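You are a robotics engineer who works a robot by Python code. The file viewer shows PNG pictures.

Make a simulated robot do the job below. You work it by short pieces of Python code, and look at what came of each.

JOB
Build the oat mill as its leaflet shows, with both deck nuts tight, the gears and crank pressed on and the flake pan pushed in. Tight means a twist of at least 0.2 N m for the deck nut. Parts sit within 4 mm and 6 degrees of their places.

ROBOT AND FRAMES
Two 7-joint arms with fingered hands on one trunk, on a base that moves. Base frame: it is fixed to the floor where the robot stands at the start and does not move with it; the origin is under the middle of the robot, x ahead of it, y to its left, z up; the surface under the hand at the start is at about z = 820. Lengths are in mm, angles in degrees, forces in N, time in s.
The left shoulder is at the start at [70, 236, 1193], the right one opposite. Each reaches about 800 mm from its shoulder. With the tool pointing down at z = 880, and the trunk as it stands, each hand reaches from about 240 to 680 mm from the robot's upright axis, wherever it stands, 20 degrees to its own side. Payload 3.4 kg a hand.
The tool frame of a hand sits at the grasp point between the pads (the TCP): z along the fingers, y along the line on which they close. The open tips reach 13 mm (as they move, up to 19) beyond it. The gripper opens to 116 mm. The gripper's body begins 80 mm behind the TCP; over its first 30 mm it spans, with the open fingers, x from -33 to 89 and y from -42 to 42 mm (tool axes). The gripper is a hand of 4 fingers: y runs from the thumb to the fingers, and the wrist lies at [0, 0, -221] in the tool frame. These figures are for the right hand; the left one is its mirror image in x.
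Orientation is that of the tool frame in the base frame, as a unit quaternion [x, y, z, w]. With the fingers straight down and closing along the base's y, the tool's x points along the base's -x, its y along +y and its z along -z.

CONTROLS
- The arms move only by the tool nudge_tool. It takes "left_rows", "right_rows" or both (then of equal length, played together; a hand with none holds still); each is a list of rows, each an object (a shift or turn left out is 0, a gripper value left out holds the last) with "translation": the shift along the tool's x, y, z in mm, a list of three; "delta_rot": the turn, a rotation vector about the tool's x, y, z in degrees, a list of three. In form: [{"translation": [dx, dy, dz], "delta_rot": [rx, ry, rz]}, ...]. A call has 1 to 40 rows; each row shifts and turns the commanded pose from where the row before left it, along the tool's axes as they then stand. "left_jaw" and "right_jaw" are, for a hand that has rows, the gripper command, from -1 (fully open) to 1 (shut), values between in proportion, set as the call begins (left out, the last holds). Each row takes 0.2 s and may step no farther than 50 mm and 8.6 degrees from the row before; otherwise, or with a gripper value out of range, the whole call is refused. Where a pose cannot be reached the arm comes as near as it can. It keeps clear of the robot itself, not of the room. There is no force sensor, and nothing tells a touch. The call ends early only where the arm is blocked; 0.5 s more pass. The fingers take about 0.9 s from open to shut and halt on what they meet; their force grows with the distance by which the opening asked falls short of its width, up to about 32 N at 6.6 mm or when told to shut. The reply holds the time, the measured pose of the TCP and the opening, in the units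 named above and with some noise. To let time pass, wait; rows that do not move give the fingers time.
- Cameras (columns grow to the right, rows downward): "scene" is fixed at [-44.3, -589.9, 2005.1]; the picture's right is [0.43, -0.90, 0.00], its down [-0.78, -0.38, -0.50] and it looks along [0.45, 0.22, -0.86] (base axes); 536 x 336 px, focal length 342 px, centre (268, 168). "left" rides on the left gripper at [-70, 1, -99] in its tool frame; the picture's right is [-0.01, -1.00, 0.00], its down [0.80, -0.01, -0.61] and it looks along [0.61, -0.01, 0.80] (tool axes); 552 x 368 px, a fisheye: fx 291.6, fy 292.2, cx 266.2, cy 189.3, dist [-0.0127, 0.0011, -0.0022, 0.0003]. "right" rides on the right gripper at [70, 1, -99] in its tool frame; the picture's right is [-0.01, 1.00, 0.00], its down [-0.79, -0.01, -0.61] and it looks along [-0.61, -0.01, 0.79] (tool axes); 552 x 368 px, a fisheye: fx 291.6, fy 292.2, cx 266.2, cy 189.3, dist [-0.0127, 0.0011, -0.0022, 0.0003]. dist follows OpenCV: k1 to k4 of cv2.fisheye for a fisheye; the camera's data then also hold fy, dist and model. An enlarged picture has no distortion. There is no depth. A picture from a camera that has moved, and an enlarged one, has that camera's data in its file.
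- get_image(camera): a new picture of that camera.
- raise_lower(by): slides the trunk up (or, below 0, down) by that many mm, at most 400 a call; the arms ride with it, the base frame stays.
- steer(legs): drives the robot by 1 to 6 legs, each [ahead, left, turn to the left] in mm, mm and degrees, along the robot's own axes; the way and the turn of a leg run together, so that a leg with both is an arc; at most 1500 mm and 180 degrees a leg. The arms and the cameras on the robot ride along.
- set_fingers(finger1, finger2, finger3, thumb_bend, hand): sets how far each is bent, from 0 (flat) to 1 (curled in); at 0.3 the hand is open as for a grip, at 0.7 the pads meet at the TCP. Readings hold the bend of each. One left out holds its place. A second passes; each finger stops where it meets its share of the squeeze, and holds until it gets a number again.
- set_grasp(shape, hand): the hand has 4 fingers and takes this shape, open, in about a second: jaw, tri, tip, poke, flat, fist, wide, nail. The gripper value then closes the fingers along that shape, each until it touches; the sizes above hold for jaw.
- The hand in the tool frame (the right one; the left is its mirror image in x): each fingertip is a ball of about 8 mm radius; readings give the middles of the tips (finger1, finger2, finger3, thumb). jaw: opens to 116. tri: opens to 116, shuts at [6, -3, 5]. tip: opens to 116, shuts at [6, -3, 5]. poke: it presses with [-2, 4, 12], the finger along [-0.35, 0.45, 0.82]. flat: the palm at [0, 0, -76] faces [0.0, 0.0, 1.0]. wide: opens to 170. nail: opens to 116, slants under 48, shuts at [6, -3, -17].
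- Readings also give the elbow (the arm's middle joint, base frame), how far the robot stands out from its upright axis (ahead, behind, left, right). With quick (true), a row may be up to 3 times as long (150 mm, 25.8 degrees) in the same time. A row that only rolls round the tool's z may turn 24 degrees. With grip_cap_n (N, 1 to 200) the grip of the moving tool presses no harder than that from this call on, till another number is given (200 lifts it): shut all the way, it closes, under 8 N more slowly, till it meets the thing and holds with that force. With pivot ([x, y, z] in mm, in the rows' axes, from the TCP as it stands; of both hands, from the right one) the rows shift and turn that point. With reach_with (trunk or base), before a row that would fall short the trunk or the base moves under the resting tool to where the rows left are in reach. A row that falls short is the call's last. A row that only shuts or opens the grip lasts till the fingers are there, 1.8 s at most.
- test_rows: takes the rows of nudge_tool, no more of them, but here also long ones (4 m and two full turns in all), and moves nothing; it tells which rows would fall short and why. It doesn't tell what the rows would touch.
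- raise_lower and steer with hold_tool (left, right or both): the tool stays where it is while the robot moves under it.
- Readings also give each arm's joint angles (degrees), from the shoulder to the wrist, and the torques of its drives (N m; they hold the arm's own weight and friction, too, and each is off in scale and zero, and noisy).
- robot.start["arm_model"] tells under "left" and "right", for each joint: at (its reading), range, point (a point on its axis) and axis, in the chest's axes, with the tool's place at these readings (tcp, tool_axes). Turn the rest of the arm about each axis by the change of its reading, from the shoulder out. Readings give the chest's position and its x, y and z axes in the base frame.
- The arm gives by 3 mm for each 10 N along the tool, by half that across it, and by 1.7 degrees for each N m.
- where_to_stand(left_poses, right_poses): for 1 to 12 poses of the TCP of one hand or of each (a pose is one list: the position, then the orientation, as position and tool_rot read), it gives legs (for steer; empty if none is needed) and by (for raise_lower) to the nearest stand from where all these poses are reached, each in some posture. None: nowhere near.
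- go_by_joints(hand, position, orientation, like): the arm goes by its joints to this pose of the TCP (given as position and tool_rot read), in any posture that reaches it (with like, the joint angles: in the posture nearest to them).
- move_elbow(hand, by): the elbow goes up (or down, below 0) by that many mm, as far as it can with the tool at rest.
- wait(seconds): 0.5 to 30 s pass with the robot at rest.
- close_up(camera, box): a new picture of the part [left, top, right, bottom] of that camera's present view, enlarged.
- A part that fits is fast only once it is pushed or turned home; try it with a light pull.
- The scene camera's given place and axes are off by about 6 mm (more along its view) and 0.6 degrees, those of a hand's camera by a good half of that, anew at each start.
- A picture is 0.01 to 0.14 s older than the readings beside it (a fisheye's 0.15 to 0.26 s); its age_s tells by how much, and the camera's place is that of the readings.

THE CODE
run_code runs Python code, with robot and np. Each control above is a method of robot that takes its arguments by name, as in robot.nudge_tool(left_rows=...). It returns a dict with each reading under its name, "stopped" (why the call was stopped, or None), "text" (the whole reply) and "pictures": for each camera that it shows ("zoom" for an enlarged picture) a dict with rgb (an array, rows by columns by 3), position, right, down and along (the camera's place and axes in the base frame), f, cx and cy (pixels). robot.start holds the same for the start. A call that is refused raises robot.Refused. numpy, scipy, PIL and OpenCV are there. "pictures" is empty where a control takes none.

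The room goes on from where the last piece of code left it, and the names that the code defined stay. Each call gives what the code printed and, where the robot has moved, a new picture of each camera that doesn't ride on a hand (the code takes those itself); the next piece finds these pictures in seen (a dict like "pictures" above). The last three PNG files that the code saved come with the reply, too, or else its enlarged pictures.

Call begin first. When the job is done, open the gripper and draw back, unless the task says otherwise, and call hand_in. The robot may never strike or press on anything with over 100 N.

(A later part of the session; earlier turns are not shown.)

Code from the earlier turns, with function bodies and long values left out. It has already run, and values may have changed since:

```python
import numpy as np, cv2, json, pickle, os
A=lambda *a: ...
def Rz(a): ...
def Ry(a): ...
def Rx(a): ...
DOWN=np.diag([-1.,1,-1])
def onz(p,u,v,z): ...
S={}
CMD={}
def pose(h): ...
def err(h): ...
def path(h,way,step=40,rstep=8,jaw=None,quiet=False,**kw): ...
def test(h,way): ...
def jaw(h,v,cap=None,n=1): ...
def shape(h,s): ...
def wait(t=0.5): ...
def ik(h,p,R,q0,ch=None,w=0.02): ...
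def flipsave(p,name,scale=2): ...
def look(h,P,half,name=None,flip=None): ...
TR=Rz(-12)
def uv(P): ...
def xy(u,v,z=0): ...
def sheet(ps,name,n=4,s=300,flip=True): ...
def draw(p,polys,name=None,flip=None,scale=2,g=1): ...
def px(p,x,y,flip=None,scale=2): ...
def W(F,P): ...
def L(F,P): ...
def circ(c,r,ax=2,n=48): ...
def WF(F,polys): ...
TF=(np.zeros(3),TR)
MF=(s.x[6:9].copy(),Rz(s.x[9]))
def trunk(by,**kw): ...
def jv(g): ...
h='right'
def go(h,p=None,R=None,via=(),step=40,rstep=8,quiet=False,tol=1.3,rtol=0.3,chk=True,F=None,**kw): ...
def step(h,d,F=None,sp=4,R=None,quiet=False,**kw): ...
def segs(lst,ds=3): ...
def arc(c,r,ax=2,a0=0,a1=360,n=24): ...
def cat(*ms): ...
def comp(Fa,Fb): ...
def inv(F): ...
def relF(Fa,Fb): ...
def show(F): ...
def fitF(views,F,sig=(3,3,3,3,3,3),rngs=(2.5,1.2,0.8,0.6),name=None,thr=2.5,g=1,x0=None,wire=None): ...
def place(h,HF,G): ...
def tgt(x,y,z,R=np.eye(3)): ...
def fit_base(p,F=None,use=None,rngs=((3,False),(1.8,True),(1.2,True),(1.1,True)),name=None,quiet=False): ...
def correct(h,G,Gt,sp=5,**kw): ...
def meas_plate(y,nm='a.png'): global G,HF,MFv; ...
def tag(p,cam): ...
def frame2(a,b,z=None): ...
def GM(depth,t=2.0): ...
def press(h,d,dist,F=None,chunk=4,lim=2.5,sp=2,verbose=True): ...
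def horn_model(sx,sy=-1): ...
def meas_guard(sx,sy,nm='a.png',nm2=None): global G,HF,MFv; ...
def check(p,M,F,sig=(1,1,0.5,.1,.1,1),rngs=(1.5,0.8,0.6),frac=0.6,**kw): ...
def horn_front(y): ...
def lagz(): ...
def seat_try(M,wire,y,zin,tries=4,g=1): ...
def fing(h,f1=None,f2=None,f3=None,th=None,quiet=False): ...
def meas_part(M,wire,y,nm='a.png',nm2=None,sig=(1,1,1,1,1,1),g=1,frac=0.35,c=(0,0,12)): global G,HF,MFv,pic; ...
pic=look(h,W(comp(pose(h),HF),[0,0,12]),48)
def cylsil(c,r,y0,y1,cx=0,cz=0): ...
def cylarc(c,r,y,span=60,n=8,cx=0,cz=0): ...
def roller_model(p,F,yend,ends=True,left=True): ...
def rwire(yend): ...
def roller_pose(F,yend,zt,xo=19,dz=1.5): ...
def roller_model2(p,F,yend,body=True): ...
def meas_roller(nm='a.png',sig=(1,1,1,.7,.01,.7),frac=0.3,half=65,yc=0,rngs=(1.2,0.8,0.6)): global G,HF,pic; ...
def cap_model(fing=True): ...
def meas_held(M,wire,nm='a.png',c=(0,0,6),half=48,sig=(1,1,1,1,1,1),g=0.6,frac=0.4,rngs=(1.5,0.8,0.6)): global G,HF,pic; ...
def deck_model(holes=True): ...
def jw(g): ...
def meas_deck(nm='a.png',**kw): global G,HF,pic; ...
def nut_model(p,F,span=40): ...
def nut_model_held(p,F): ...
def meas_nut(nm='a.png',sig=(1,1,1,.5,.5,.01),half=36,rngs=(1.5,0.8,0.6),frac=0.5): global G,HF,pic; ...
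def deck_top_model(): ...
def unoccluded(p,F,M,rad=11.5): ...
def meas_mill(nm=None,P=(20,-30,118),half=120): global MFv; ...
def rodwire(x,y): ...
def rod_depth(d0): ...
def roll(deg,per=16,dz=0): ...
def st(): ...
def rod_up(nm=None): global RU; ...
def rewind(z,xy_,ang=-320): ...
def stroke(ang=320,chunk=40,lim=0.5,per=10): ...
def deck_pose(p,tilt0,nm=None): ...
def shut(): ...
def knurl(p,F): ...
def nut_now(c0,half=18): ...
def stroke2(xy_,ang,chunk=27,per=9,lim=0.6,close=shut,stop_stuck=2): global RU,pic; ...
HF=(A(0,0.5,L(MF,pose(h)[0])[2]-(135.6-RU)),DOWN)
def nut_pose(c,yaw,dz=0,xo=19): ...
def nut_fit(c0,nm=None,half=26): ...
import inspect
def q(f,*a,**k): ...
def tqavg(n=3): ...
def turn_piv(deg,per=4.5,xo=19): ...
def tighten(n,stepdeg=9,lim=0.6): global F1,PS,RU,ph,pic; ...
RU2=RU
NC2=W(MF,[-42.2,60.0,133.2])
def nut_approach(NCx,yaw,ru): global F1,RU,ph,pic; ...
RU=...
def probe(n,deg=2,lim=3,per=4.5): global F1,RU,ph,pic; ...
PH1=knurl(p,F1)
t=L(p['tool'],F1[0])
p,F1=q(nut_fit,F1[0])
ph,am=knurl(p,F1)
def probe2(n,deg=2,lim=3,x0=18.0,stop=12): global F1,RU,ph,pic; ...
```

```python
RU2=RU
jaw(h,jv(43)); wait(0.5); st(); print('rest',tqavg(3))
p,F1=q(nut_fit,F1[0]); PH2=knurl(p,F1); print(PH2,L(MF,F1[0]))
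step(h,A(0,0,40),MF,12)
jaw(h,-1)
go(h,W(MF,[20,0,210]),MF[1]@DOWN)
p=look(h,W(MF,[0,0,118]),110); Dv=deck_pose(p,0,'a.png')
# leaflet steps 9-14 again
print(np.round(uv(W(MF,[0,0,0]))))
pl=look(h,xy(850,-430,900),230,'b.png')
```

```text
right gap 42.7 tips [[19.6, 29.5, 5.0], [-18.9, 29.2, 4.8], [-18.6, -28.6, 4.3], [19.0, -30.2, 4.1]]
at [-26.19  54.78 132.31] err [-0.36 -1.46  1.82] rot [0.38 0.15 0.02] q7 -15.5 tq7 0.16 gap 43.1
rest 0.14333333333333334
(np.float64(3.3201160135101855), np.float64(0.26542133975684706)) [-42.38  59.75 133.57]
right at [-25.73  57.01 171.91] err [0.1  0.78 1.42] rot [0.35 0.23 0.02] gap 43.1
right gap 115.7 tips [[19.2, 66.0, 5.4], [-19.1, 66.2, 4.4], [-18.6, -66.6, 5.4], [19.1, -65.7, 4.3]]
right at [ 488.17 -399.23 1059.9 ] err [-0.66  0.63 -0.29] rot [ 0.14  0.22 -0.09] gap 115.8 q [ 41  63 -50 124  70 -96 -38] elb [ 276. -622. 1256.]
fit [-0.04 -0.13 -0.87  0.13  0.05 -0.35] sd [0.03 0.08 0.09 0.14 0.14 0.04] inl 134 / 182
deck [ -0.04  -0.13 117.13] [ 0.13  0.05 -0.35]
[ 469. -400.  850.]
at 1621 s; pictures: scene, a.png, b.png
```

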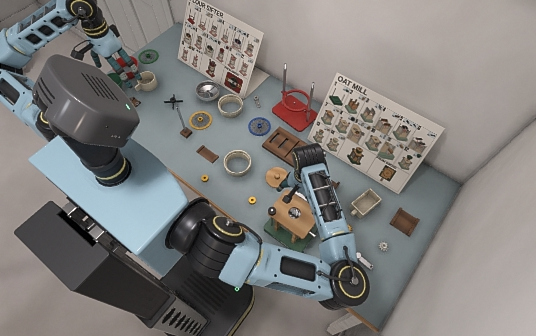

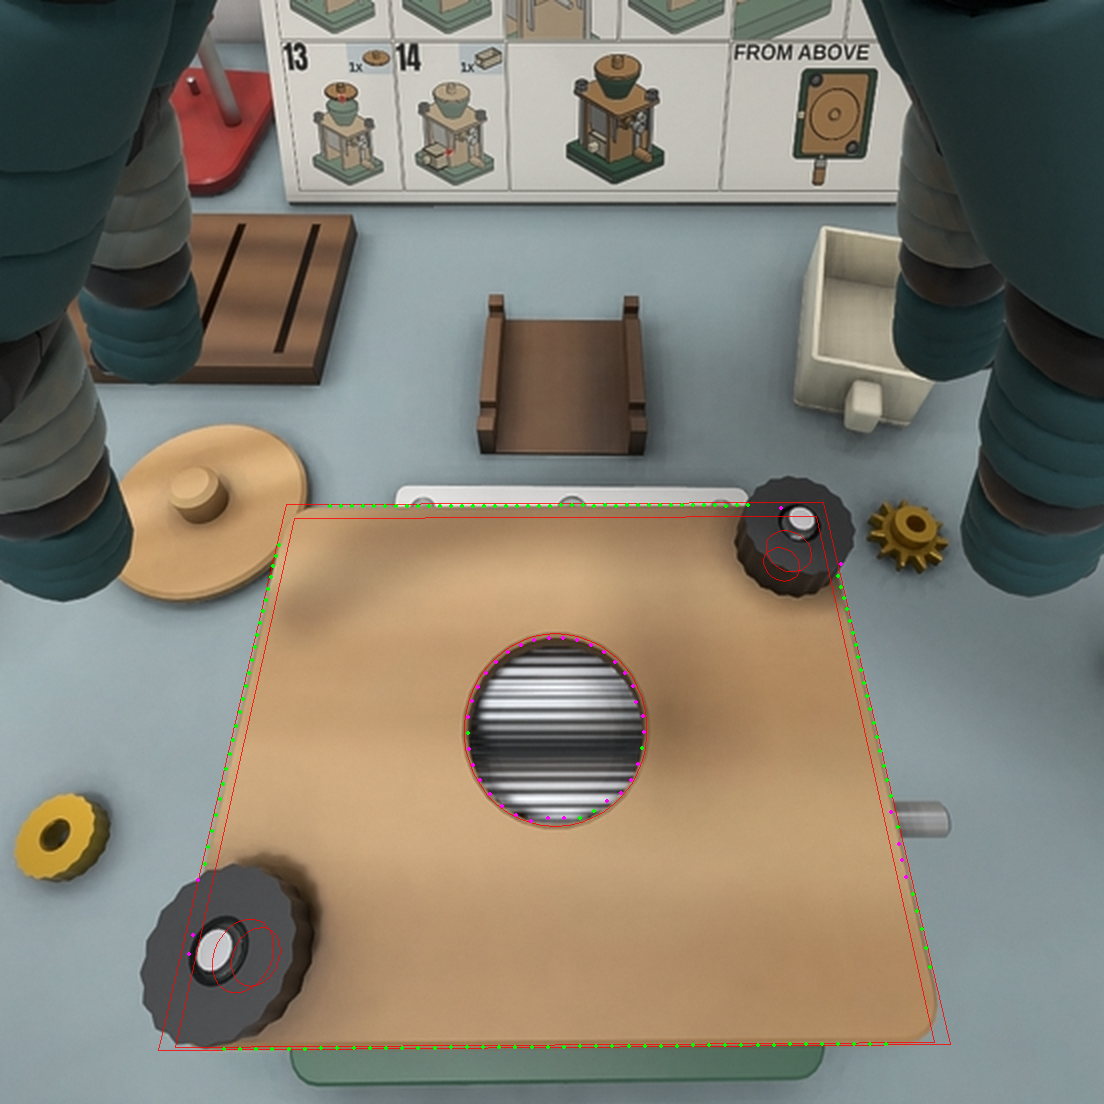

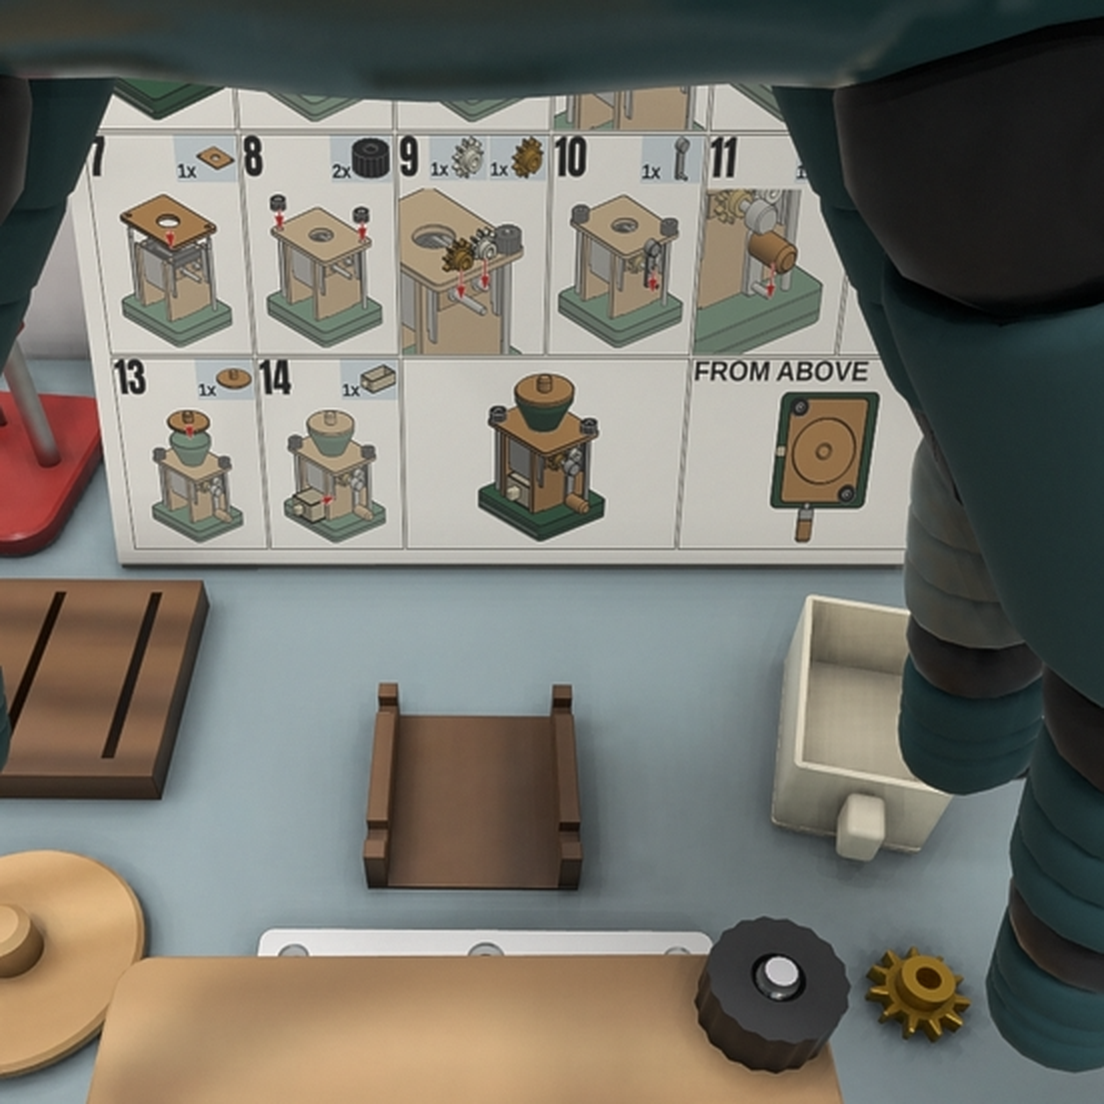

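```python
go(h,xy(560,-620,1030),TR@DOWN)
shape(h,'nail'); PS=[]
for g in [48,36,18,0]:
    jaw(h,jv(g)); wait(0.5); print(g,S['right_fingertips'],S['right_bend'],S['right_finger_gap'])
    PS.append(look(h,W(pose(h),[19,0,-8]),45))
sheet(PS,'a.png',n=2,s=550,flip=False)
sheet(PS,'b.png',n=2,s=550,flip=True)
```

```text
right at [ 557.43 -619.24 1029.4 ] err [-2.57  0.76 -0.6 ] rot [-0.02 -0.23 -0.17] gap 115.8 q [ 39  72 -45  87  76 -84 -80] elb [ 249. -642. 1287.]
right gap 48.5 tips [[19.1, 27.8, -12.9], [-18.9, 28.0, -13.1], [-19.3, -27.4, -13.0], [18.9, -28.4, -12.8]]
48 [[19.0, 28.1, -12.8], [-19.1, 28.5, -14.9], [-18.3, -29.6, -13.7], [19.3, -28.5, -12.6]] [0.58, 0.58, 0.58, 0.48] 48.5
right gap 34.9 tips [[19.7, 24.9, -16.4], [-18.9, 24.8, -16.8], [-18.7, -24.7, -17.0], [19.0, -25.4, -16.9]]
36 [[19.7, 24.9, -16.4], [-18.9, 24.8, -16.8], [-18.7, -24.7, -17.0], [19.0, -25.4, -16.9]] [0.61, 0.61, 0.61, 0.48] 35.2
right gap 17.2 tips [[19.0, 16.2, -18.7], [-18.6, 15.2, -18.7], [-19.3, -16.0, -18.5], [18.8, -15.0, -18.2]]
18 [[18.9, 17.0, -17.9], [-18.8, 16.7, -17.7], [-18.7, -17.1, -17.6], [17.8, -16.7, -17.3]] [0.7, 0.7, 0.7, 0.48] 17.9
right gap 0.0 tips [[18.9, 5.0, -18.7], [-18.7, 4.1, -19.2], [-18.9, -5.1, -19.5], [18.9, -4.4, -18.5]]
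0 [[18.9, 5.0, -18.7], [-18.7, 4.1, -19.2], [-18.9, -5.1, -19.5], [18.9, -4.4, -18.5]] [0.77, 0.77, 0.77, 0.56] 0.0
at 1634 s; pictures: scene, a.png, b.png
```

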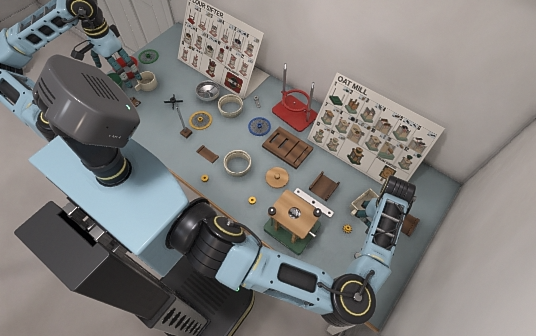

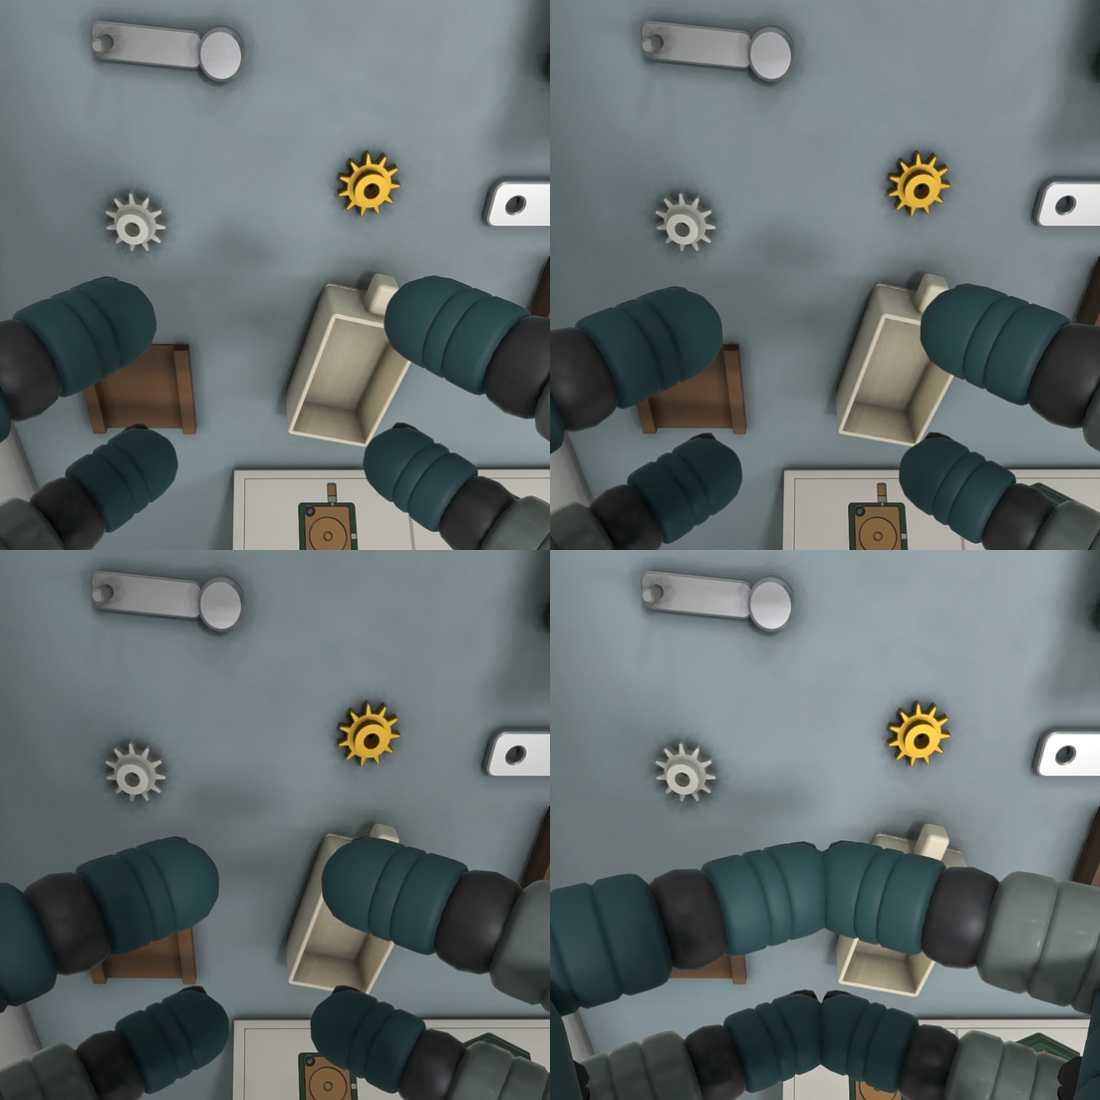

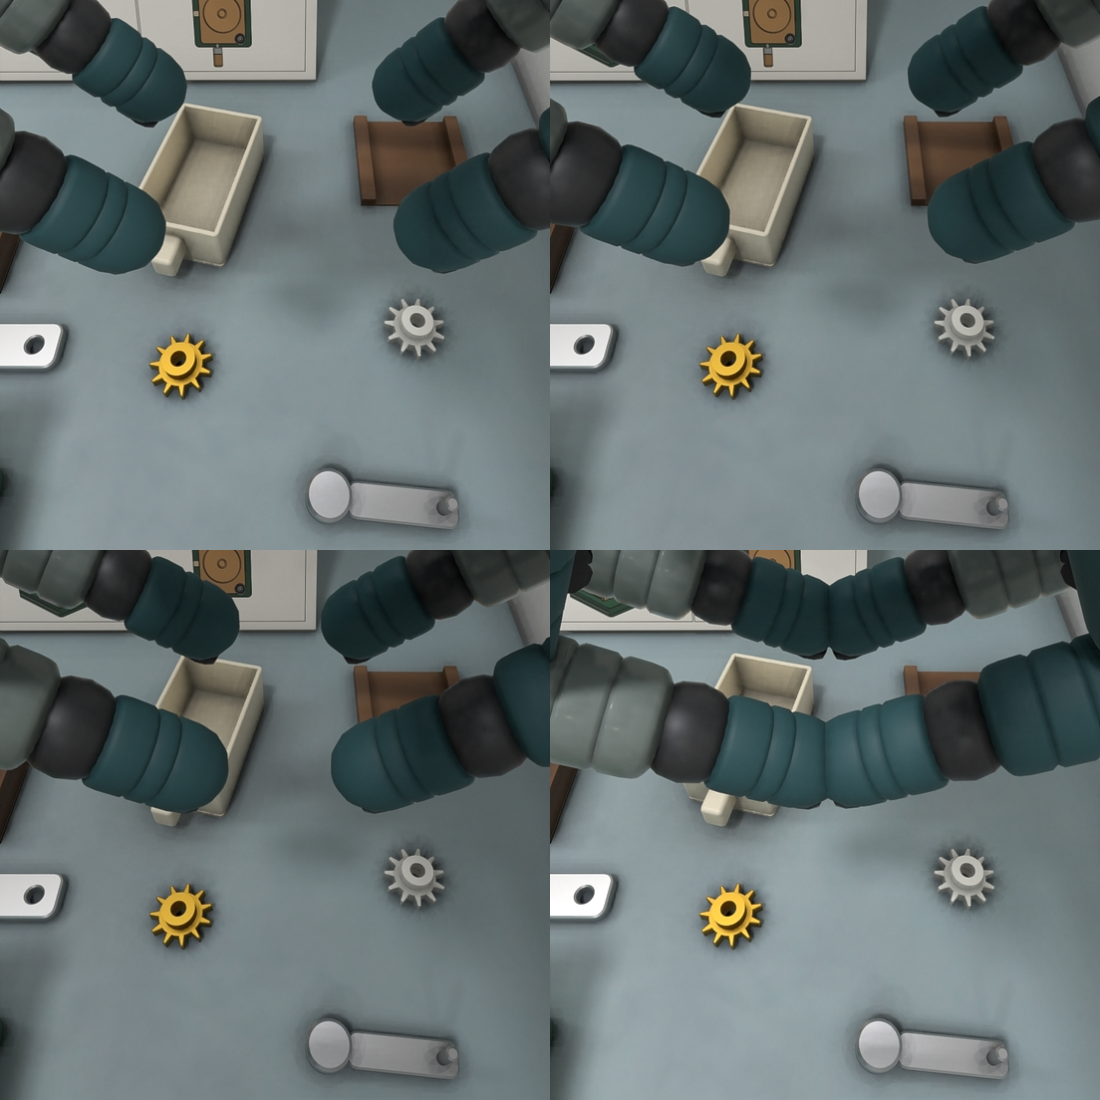

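```python
shape(h,'jaw')
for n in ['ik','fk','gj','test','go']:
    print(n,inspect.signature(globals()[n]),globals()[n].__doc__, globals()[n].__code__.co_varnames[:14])
def RH(rho,pitch=0):
    r=np.radians(rho); x=A(np.sin(r),0,np.cos(r)); z=A(0,1,0); return MF[1]@Rx(-pitch)@np.c_[x,np.cross(z,x),z]
def hpose(x,y,z,rho,xo=19,zo=4,pitch=0):
    R=RH(rho,pitch); return (W(MF,[x,y,z])-R@A(xo,0,zo),R)
RG_=TR@Rz(-90)@DOWN
for rho in [32,0,-32]:
    way=[(xy(560,-560,1000),RG_),hpose(15.5,-120,88.6,rho),hpose(15.5,-66,88.6,rho)]
    print(rho); r=test(h,way); print(r if not isinstance(r,dict) else r.get('text'))
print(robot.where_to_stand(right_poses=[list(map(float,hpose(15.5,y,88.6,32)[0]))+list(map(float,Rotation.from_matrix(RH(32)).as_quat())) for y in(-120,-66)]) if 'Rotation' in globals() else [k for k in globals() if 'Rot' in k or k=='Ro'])
```

```text
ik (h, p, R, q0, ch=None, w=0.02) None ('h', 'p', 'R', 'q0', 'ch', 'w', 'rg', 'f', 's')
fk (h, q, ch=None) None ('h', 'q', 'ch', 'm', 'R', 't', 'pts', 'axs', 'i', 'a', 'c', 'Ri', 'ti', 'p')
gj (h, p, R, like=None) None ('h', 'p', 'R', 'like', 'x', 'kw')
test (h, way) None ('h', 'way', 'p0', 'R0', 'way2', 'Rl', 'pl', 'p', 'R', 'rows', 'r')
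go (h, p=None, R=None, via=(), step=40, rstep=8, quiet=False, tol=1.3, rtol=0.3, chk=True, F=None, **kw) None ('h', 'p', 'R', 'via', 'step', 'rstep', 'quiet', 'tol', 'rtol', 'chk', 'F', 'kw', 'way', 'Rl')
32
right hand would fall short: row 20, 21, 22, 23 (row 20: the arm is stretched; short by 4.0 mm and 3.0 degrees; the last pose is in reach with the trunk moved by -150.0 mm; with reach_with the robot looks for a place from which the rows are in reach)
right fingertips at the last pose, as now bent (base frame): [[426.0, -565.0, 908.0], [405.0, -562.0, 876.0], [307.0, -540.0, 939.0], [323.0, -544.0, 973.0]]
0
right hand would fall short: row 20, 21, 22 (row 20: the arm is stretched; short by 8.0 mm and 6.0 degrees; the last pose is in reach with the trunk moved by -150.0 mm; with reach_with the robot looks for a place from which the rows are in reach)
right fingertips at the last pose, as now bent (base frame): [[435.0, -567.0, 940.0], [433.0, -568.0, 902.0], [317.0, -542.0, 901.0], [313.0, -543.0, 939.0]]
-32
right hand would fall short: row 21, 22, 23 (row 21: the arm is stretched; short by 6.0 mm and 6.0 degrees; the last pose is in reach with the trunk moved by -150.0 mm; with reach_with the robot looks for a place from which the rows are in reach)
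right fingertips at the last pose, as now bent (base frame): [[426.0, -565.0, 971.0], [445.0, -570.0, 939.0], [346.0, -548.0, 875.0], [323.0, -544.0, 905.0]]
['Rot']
at 1635 s; pictures: scene
```

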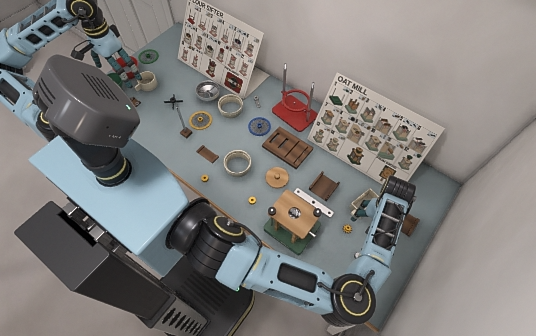

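```python
trunk(-150,hold_tool='right')
print(S['right_joint angles'])
for rho in [32,-32]:
    way=[(xy(540,-600,1000),RG_),hpose(15.5,-120,110,rho),hpose(15.5,-120,88.6,rho),hpose(15.5,-66,88.6,rho)]
    print(rho); r=test(h,way); print(r if not isinstance(r,dict) else r.get('text'))
for rho in [32,-32]:
  for y in (-130,-66):
    p_,R_=hpose(15.5,y,88.6,rho); r=ik(h,p_,R_,np.array([40,60,-45,70,90,-100,20.])); print(rho,y,r, 'wrist',uv(p_-221*R_[:,2]))
```

```text
chest [ 104.66 -154.72 1206.2 ] right [ 559.31 -619.45 1030.  ] left [ 403.59  208.88 1131.8 ]
[55.2, 73.8, -39.5, 90.1, 80.3, -106.2, -78.9]
32
every row is in reach
right fingertips at the last pose, as now bent (base frame): [[431.0, -567.0, 904.0], [412.0, -563.0, 872.0], [302.0, -540.0, 941.0], [322.0, -544.0, 974.0]]
-32
every row is in reach
right fingertips at the last pose, as now bent (base frame): [[431.0, -567.0, 974.0], [451.0, -571.0, 942.0], [342.0, -549.0, 872.0], [322.0, -544.0, 904.0]]
32 -130 (array([  18.41,   57.23,  -28.86,   45.46,  148.78, -114.  ,    3.44]), np.float64(0.027973661307081107)) wrist [ 476.63 -754.95  922.67]
32 -66 (array([   2.42,   53.48,  -11.36,   66.53,  143.36, -102.48,   11.42]), np.float64(0.016976127829484985)) wrist [ 476.2  -690.95  922.67]
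-32 -130 (array([  35.08,   58.08,  -58.06,   37.19,  162.14, -114.  ,  -66.45]), np.float64(0.3562900102390328)) wrist [ 496.77 -754.81  922.67]
-32 -66 (array([   7.82,   42.64,    0.48,   61.12,  128.79, -109.63,  -45.95]), np.float64(0.013873150649485544)) wrist [ 496.34 -690.82  922.67]
at 1638 s; pictures: scene
```

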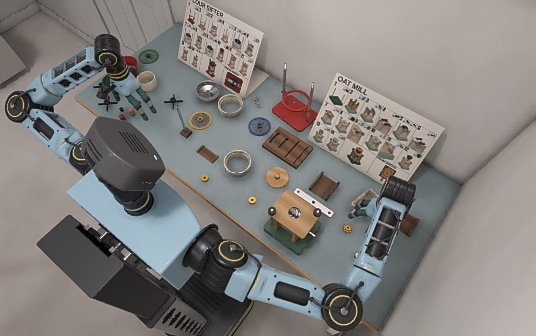

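```python
jaw(h,jv(30))
GW=xy(608,-695,820)
def gpose(c,ztip,yaw=-90,tilt=0,zo=4.5):
    R=TR@Rz(yaw)@Ry(-tilt)@DOWN; return (c+A(0,0,ztip)-R@A(19,0,zo),R)
go(h,xy(590,-690,960),TR@Rz(-45)@DOWN)
go(h,*gpose(GW,60))
p=look(h,GW+A(0,0,8),30,'a.png')
GEAR=[circ((0,0,14.5),9),circ((0,0,14.5),4.25),circ((0,0,6),9),circ((0,0,6),12),circ((0,0,6),17.5),circ((0,0,0),17.5)]
draw(p,(WF((GW,TR),GEAR),),'b.png')
```

```text
right gap 29.5 tips [[19.4, 23.4, 4.9], [-18.7, 22.9, 5.2], [-19.4, -21.8, 5.3], [18.5, -22.6, 5.0]]
right at [ 590.37 -690.54  959.2 ] err [ 0.37 -0.54 -0.8 ] rot [ 0.    0.   -0.13] gap 29.9 q [ 54  66 -40  67  71 -98 -51] elb [ 292. -632. 1147.]
right at [ 607.33 -714.03  884.5 ] err [-0.67 -0.03  0.  ] rot [0.09 0.07 0.14] gap 30.0 q [ 52  56 -40  49  64 -90 -16] elb [ 319. -605. 1121.]
at 1647 s; pictures: scene, a.png, b.png
```

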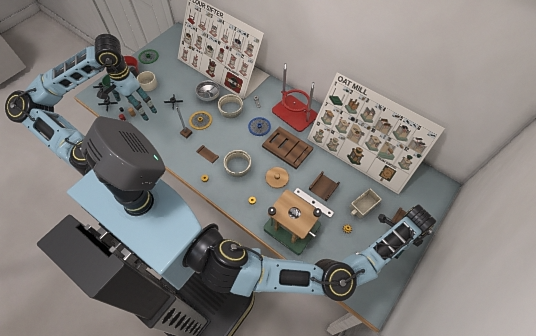

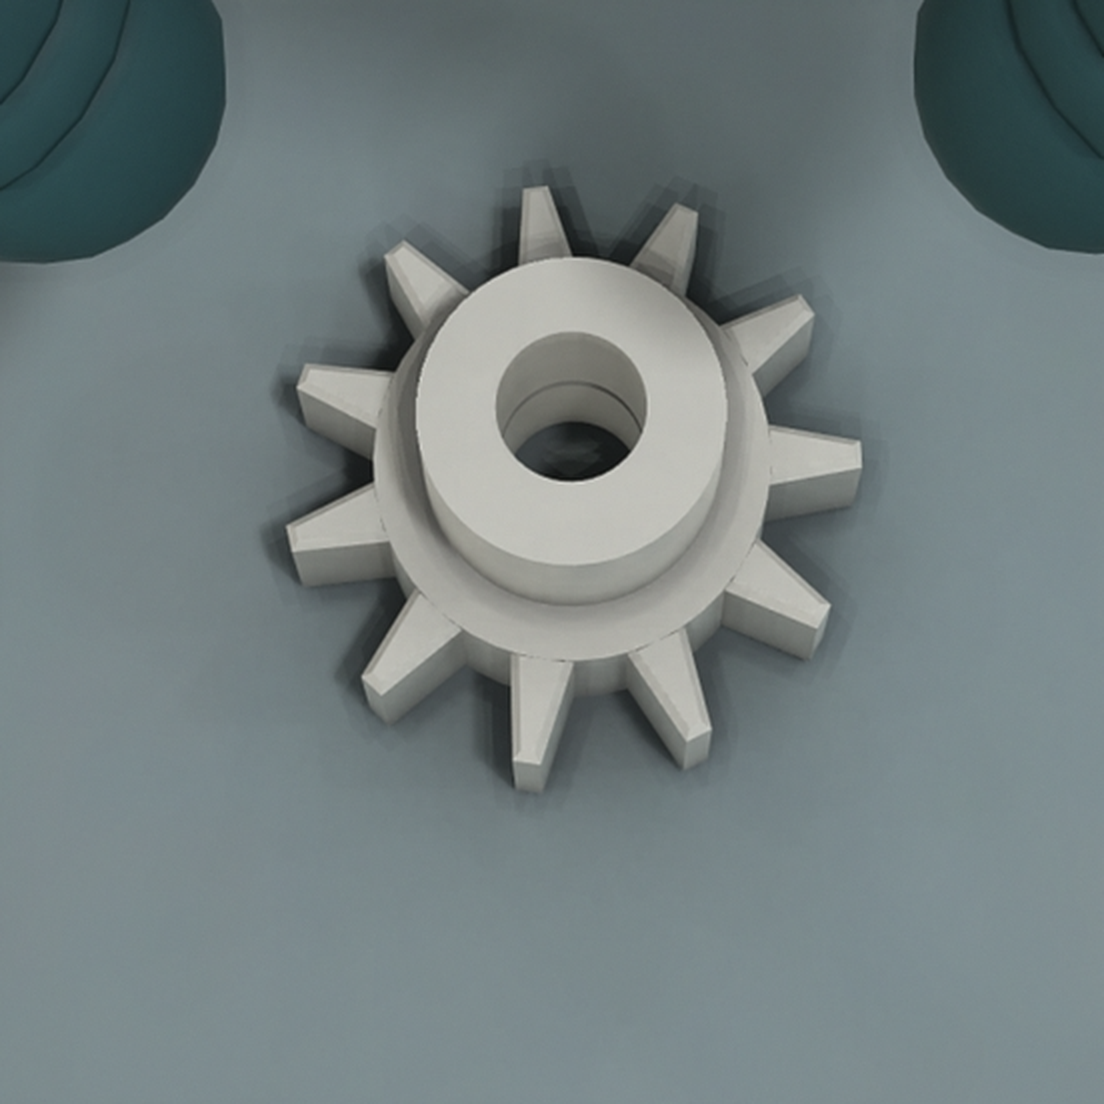

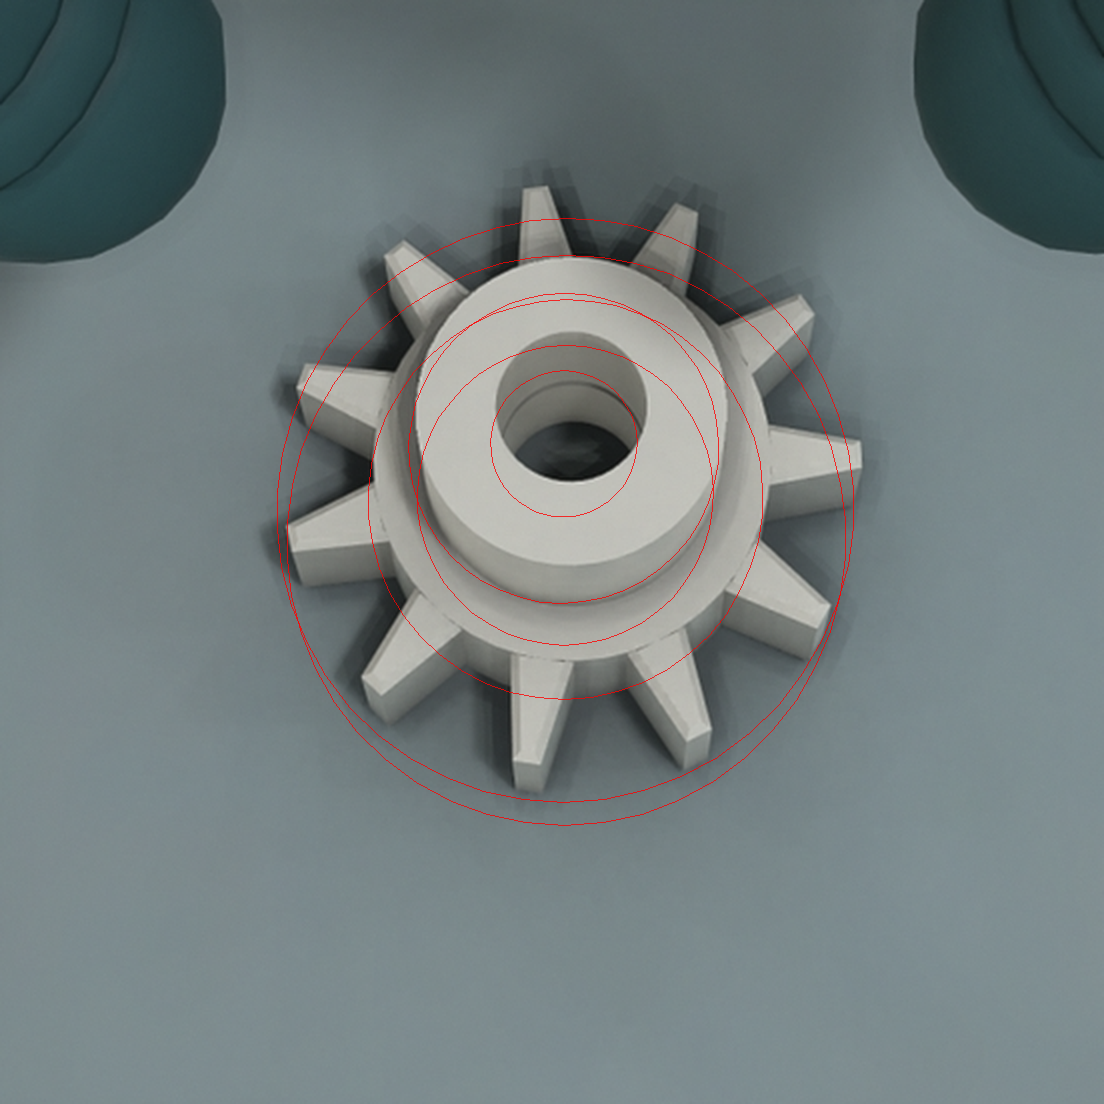

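```python
c_h=onz(px(p,572,409),834.5) if False else None
def oz(p,x,y,z): 
    try: return onz(p,x,y,z)
    except TypeError: return onz(px(p,x,y),z)
print(uv(oz(p,572,408,834.5)))
c=oz(p,572,408,834.5)
tips=[(537,187),(686,207),(807,302),(861,455),(821,616),(697,734),(528,763),(372,684),(290,538),(302,376),(395,246)]
for t in tips:
    X=uv(oz(p,*t,826))-uv(c); print(round(np.hypot(X[0],X[1]),2),round(np.degrees(np.arctan2(X[1],X[0]))%(360/11),1),end=' | ')
print()
for t in [(770,425),(769,482),(861,441),(861,468),(513,655),(572,661),(513,762),(545,765),(417,409),(727,409),(496,406),(647,406)]:
    X=uv(oz(p,*t,826 if t[1] not in(409,406) else 834.5))-uv(c); print(X[:2].round(2),round(np.hypot(X[0],X[1]),2))
```

```text
[ 644.51 -704.5   834.5 ]
23.73 6.0 | 23.86 27.8 | 30.3 18.9 | 42.21 19.0 | 54.74 26.4 | 62.75 3.3 | 61.19 12.2 | 50.58 16.5 | 39.95 16.8 | 32.32 14.8 | 27.27 11.7 | 
[28.1  -5.82] 28.69
[ 29.95 -13.77] 32.96
[40.44 -8.04] 41.23
[ 41.55 -11.81] 43.19
[ -0.58 -40.99] 41.0
[  8.19 -42.07] 42.86
[  1.89 -60.83] 60.86
[  6.95 -61.44] 61.83
[-18.68  -0.06] 18.68
[18.7  -0.19] 18.7
[-9.19  0.28] 9.2
[8.99 0.22] 8.99
at 1647 s; pictures: none, as the robot has not moved
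```

```python
def oz(p,x,y,z): return onz(*px(p,x,y),z)
c=oz(p,572,408,834.5); print(uv(c))
for t in tips:
    X=uv(oz(p,*t,826))-uv(c); print(round(np.hypot(X[0],X[1]),2),round(np.degrees(np.arctan2(X[1],X[0]))%(360/11),1),end=' | ')
print()
for t in [(770,425),(769,482),(861,441),(861,468),(513,655),(572,661),(513,762),(545,765),(417,409),(727,409),(496,406),(647,406)]:
    X=uv(oz(p,*t,826 if t[1] not in(409,406) else 834.5))-uv(c); print(X[:2].round(2),round(np.hypot(X[0],X[1]),2))
```

```text
[ 607.54 -697.02  834.5 ]
17.83 16.1 | 17.8 16.7 | 17.78 17.0 | 17.65 16.5 | 17.44 16.3 | 17.47 16.1 | 17.62 16.4 | 17.55 15.8 | 17.67 15.8 | 17.72 16.0 | 17.86 15.8 | 
[-12.15  -1.9 ] 12.3
[-11.94   1.59] 12.04
[-17.71  -0.89] 17.73
[-17.6    0.76] 17.62
[ 3.47 11.57] 12.08
[ 0.02 11.91] 11.91
[ 3.37 17.38] 17.7
[ 1.54 17.55] 17.61
[9.07 0.03] 9.07
[-9.08  0.09] 9.08
[ 4.45 -0.13] 4.46
[-4.39 -0.1 ] 4.4
at 1647 s; pictures: none, as the robot has not moved
```

```python
TP=360/11
def tooth_pts(k,z): return [Rz(k*TP)@A(x,y,z) for x,y in((12,-1.75),(17.6,-0.85),(17.6,0.85),(12,1.75))]
GEAR=[circ((0,0,14.5),9.05),circ((0,0,14.5),4.4),circ((0,0,6),12)]+[np.array(tooth_pts(k,6)) for k in range(11)]
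def gear_model(p,F):
    """visible edges: hub top, bore, top edges of the teeth, lower edges of flanks that face the camera"""
    c=L(F,p['position']); S_=[]
    for k in range(11):
        T=tooth_pts(k,5.8); B=tooth_pts(k,0.1)
        for i in range(3):
            d=T[i+1]-T[i]; n=A(d[1],-d[0],0); facing=(c-T[i])@n>0
            a,b=(B[i],B[i+1]) if facing else (T[i],T[i+1])
            S_.append((a+(b-a)*0.2,a+(b-a)*0.8))
    P,T=segs(S_,ds=1.0); keep=np.ones(len(P),bool)
    for z,r in[(14.5,9.6),(10,9.6),(6,12.3),(3,12.3)]:
        t=(z-P[:,2])/(c[2]-P[:,2]); X=P+(c-P)*t[:,None]; keep&=~((t>0)&(np.hypot(X[:,0],X[:,1])<r))
    return cat((P[keep],T[keep]),arc((0,0,14.5),9.05,2,0,360,40),arc((0,0,14.5),4.4,2,0,360,24))
def gear_fit(F0,nm=None,sig=(1.5,1.5,1,.1,.1,3),half=30,occ=True,rngs=(1.5,0.8,0.5),rad=7,g=1,held=False):
    global pic
    pic=p=look(h,W(F0,[0,0,8]),half)
    if held: F0=comp(p['tool'],HF)
    M=gear_model(p,F0)
    if occ: M=unoccluded(p,F0,M,rad=rad)
    return fitF([(p,M)],F0,sig=sig,rngs=rngs,name=nm,wire=GEAR,thr=1.5,g=g)
G=gear_fit((xy(607.54,-697.02,820),TR@Rz(16.2)),'a.png'); print(show(relF(TF,G)))
jaw(h,jv(24))
go(h,*gpose(A(G[0][0],G[0][1],820),24),step=12)
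G=gear_fit(G,'b.png'); print(show(relF(TF,G)),'in tool',L(pic['tool'],G[0]),S['right_fingertips'])
```

```text
fit [ 0.19  0.43  1.66  0.06 -0.03  0.03] sd [0.04 0.12 0.33 0.09 0.09 0.13] inl 167 / 171
[ 607.61 -696.56  821.66] [ 0.06 -0.02 16.23]
right gap 23.3 tips [[18.8, 19.0, 5.7], [-19.4, 19.0, 5.6], [-18.6, -19.0, 3.9], [19.2, -19.2, 5.5]]
right at [ 605.82 -716.09  848.2 ] err [-1.78 -0.53 -0.3 ] rot [ 0.18  0.14 -0.18] gap 23.4 q [ 51  53 -40  43  62 -85 -18] elb [ 327. -594. 1113.]
fit [-0.71  0.46  0.06  0.05 -0.01  0.07] sd [0.05 0.13 0.28 0.09 0.1  0.15] inl 146 / 148
[ 606.8  -696.31  821.73] [ 0.12 -0.03 16.3 ] in tool [19.09  0.28 26.65] [[19.4, 20.1, 5.0], [-18.3, 19.6, 4.9], [-19.1, -19.4, 4.8], [19.2, -19.2, 5.5]]
at 1652 s; pictures: scene, a.png, b.png
```

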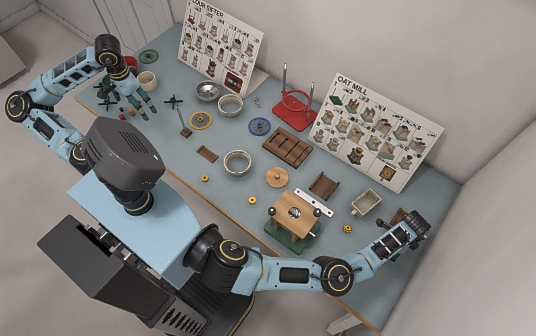

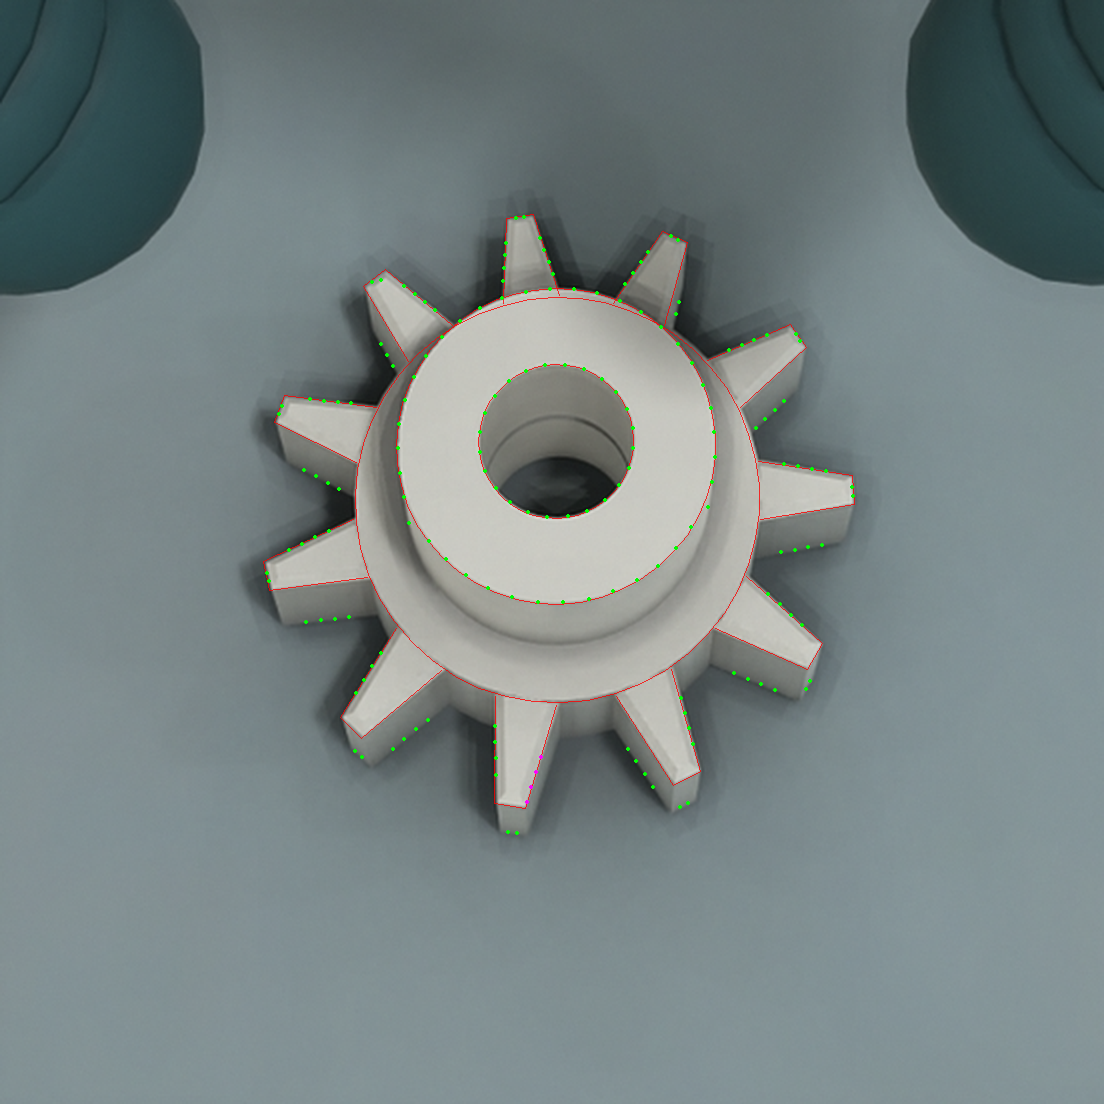

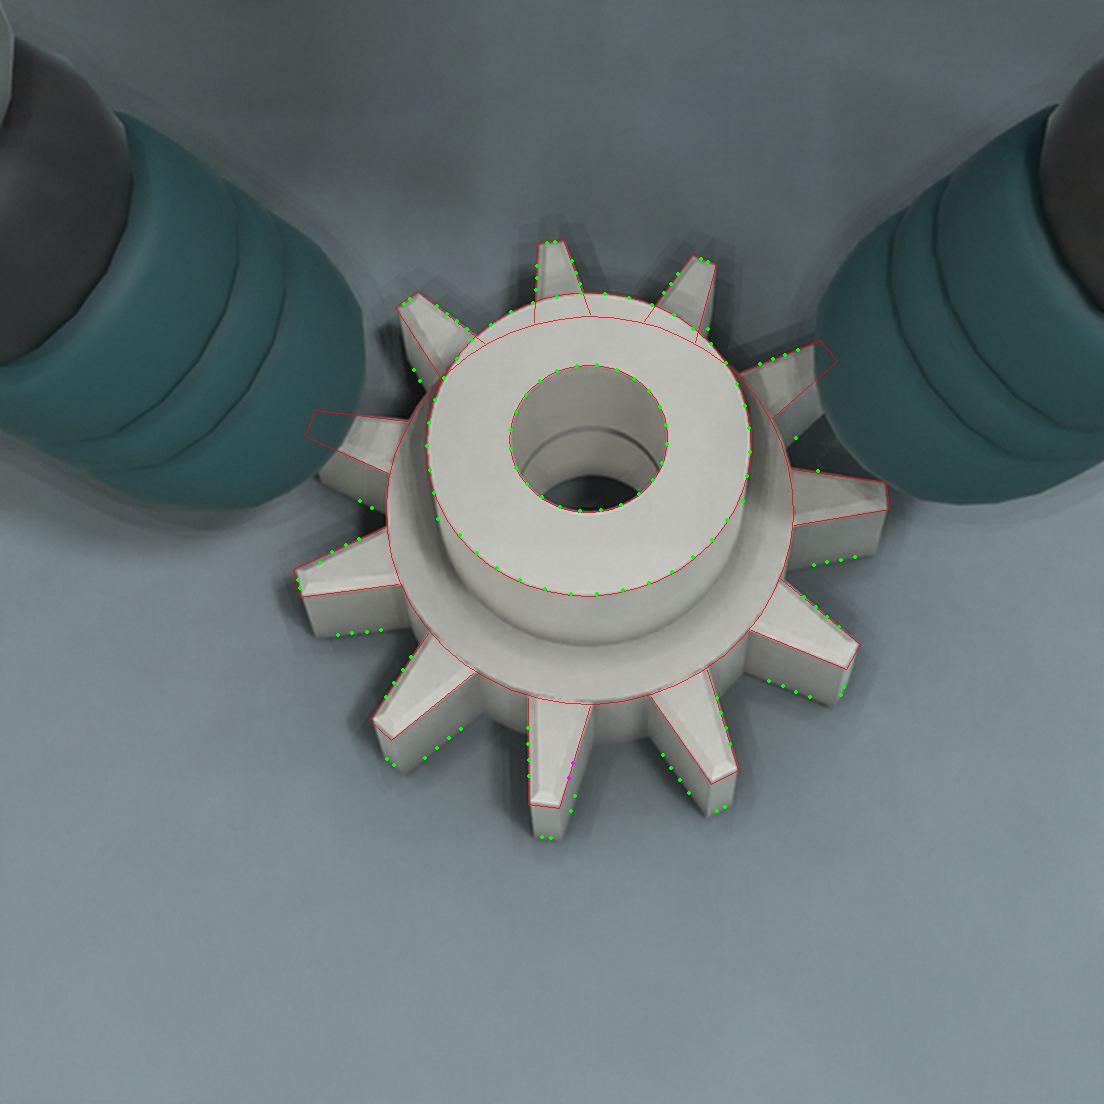

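```python
PS=[]
for i in range(6):
    path(h,[(CMD[h][0]+A(0,0,-2),None)],step=2,quiet=True)
    G=q(gear_fit,G); PS.append(pic); T=S['right_fingertips']
    print(i,'gear in tool',L(pic['tool'],G[0]),'err',err(h)[0],'tips',T[0],T[3],'phase',show(relF(TF,G)))
    if lagz()>2.5: break
sheet(PS[-4:],'a.png',n=2,s=550)
```

```text
0 gear in tool [19.11  0.29 26.61] err [-1.86 -0.25  1.6 ] tips [19.4, 20.1, 5.0] [19.2, -19.2, 5.5] phase [ 606.84 -696.4   821.66] [ 0.16 -0.04 16.27]
1 gear in tool [19.12  0.25 24.59] err [-0.96  0.15  1.  ] tips [19.4, 20.1, 5.0] [19.2, -19.2, 5.5] phase [ 607.24 -696.09  821.57] [ 0.22 -0.05 16.25]
2 gear in tool [19.34  0.75 23.06] err [-2.26  0.65  1.3 ] tips [19.4, 20.1, 5.0] [19.2, -19.2, 5.5] phase [ 606.   -696.22  821.27] [ 0.26 -0.05 16.25]
3 gear in tool [18.63  0.87 21.25] err [-0.86 -0.05  0.7 ] tips [19.4, 20.1, 5.0] [19.2, -19.2, 5.5] phase [ 607.66 -696.61  820.58] [ 0.3  -0.05 16.34]
4 gear in tool [18.96  1.08 19.46] err [-2.46  0.35  2.3 ] tips [19.4, 20.1, 5.0] [19.2, -19.2, 5.5] phase [ 606.66 -697.14  820.92] [ 0.33 -0.06 16.15]
5 gear in tool [18.03  1.23 18.71] err [-0.76  1.15  2.2 ] tips [19.4, 20.1, 5.0] [19.2, -19.2, 5.5] phase [ 607.33 -696.41  820.29] [ 0.31 -0.05 12.78]
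at 1655 s; pictures: scene, a.png
```

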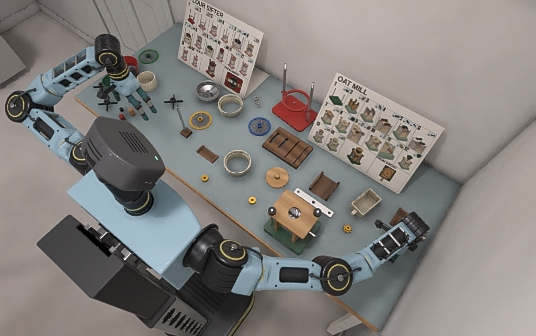

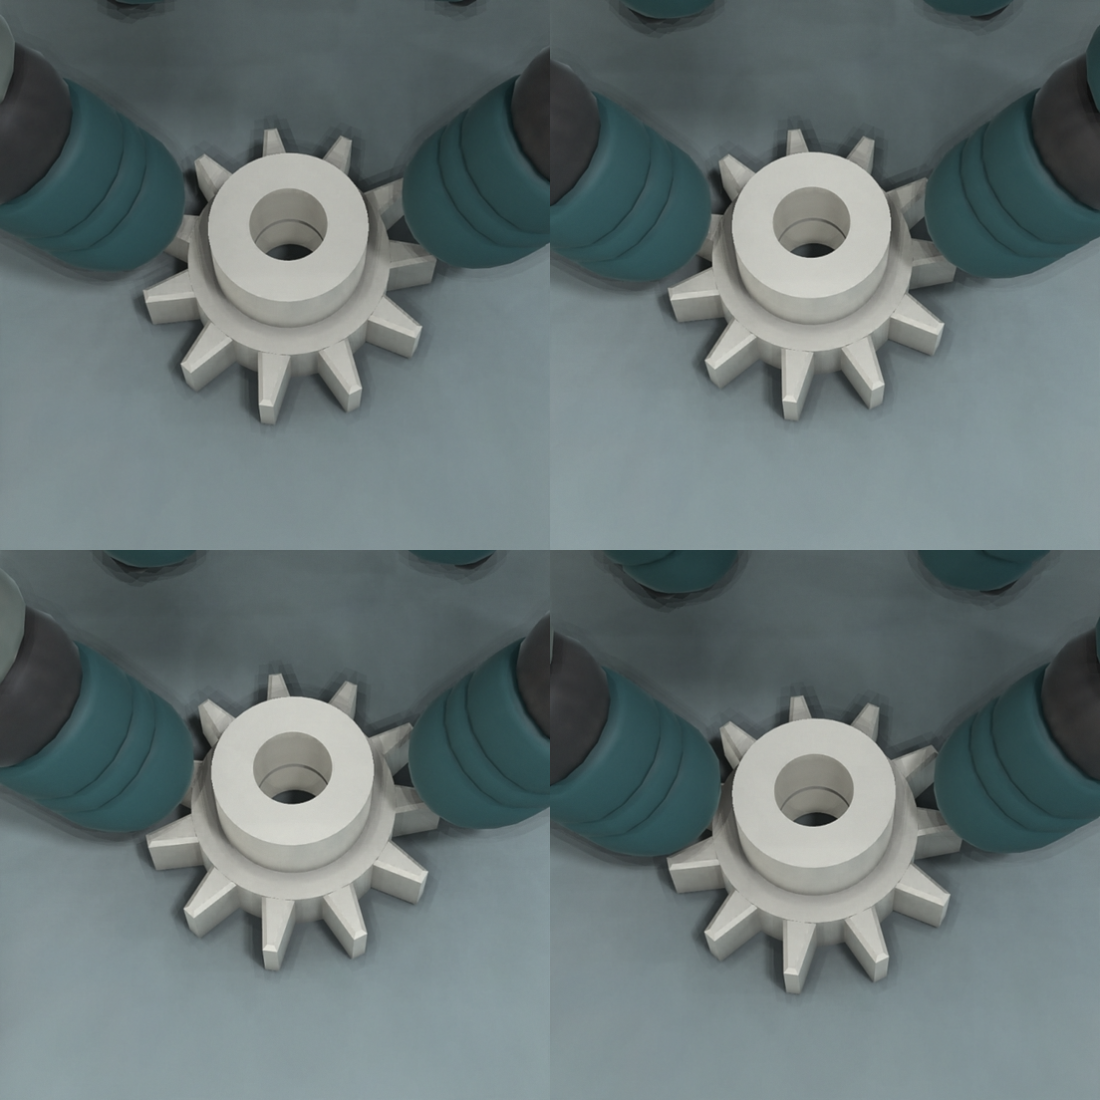

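```python
path(h,[(CMD[h][0]+A(0,0,-1.5),None)],step=2,quiet=True)
G=q(gear_fit,G); PS=[pic]; print('gear in tool',L(pic['tool'],G[0]),'err',err(h)[0],show(relF(TF,G)))
jaw(h,1.0,cap=8); wait(0.5)
for i in range(2):
    G=q(gear_fit,G,sig=(1.5,1.5,1,2,2,4)); PS.append(pic); T=S['right_fingertips']
    print('gear in tool',L(pic['tool'],G[0]),'err',err(h)[0],T,show(relF(TF,G))); wait(1)
G=gear_fit(G,'b.png',sig=(1.5,1.5,1,2,2,4))
sheet(PS,'a.png',n=2,s=550)
```

```text
gear in tool [18.51  1.14 16.75] err [-1.66  0.75  3.  ] [ 607.5  -696.25  822.1 ] [ 0.33 -0.07 16.23]
right gap 16.1 tips [[18.9, 15.4, 4.9], [-18.7, 10.8, 4.0], [-19.3, -9.8, 5.4], [19.2, -20.4, 4.1]]
gear in tool [17.17 -0.13 19.  ] err [-0.76  2.05  3.8 ] [[19.3, 13.3, 6.6], [-19.1, 6.5, 6.7], [-19.2, -6.9, 6.1], [19.2, -20.4, 4.1]] [ 606.44 -696.77  820.17] [ 0.49 -1.63 14.63]
gear in tool [17.64  0.34 18.55] err [-0.86  2.15  3.6 ] [[18.8, 12.0, 4.8], [-18.6, 4.6, 5.0], [-19.0, -5.2, 5.1], [18.5, -20.8, 3.6]] [ 606.78 -696.17  820.41] [ 1.34  0.19 12.35]
fit [-0.02 -0.14 -0.42 -0.76 -0.04  1.57] sd [0.15 0.27 0.52 0.59 0.72 0.38] inl 51 / 109
at 1659 s; pictures: scene, b.png, a.png
```

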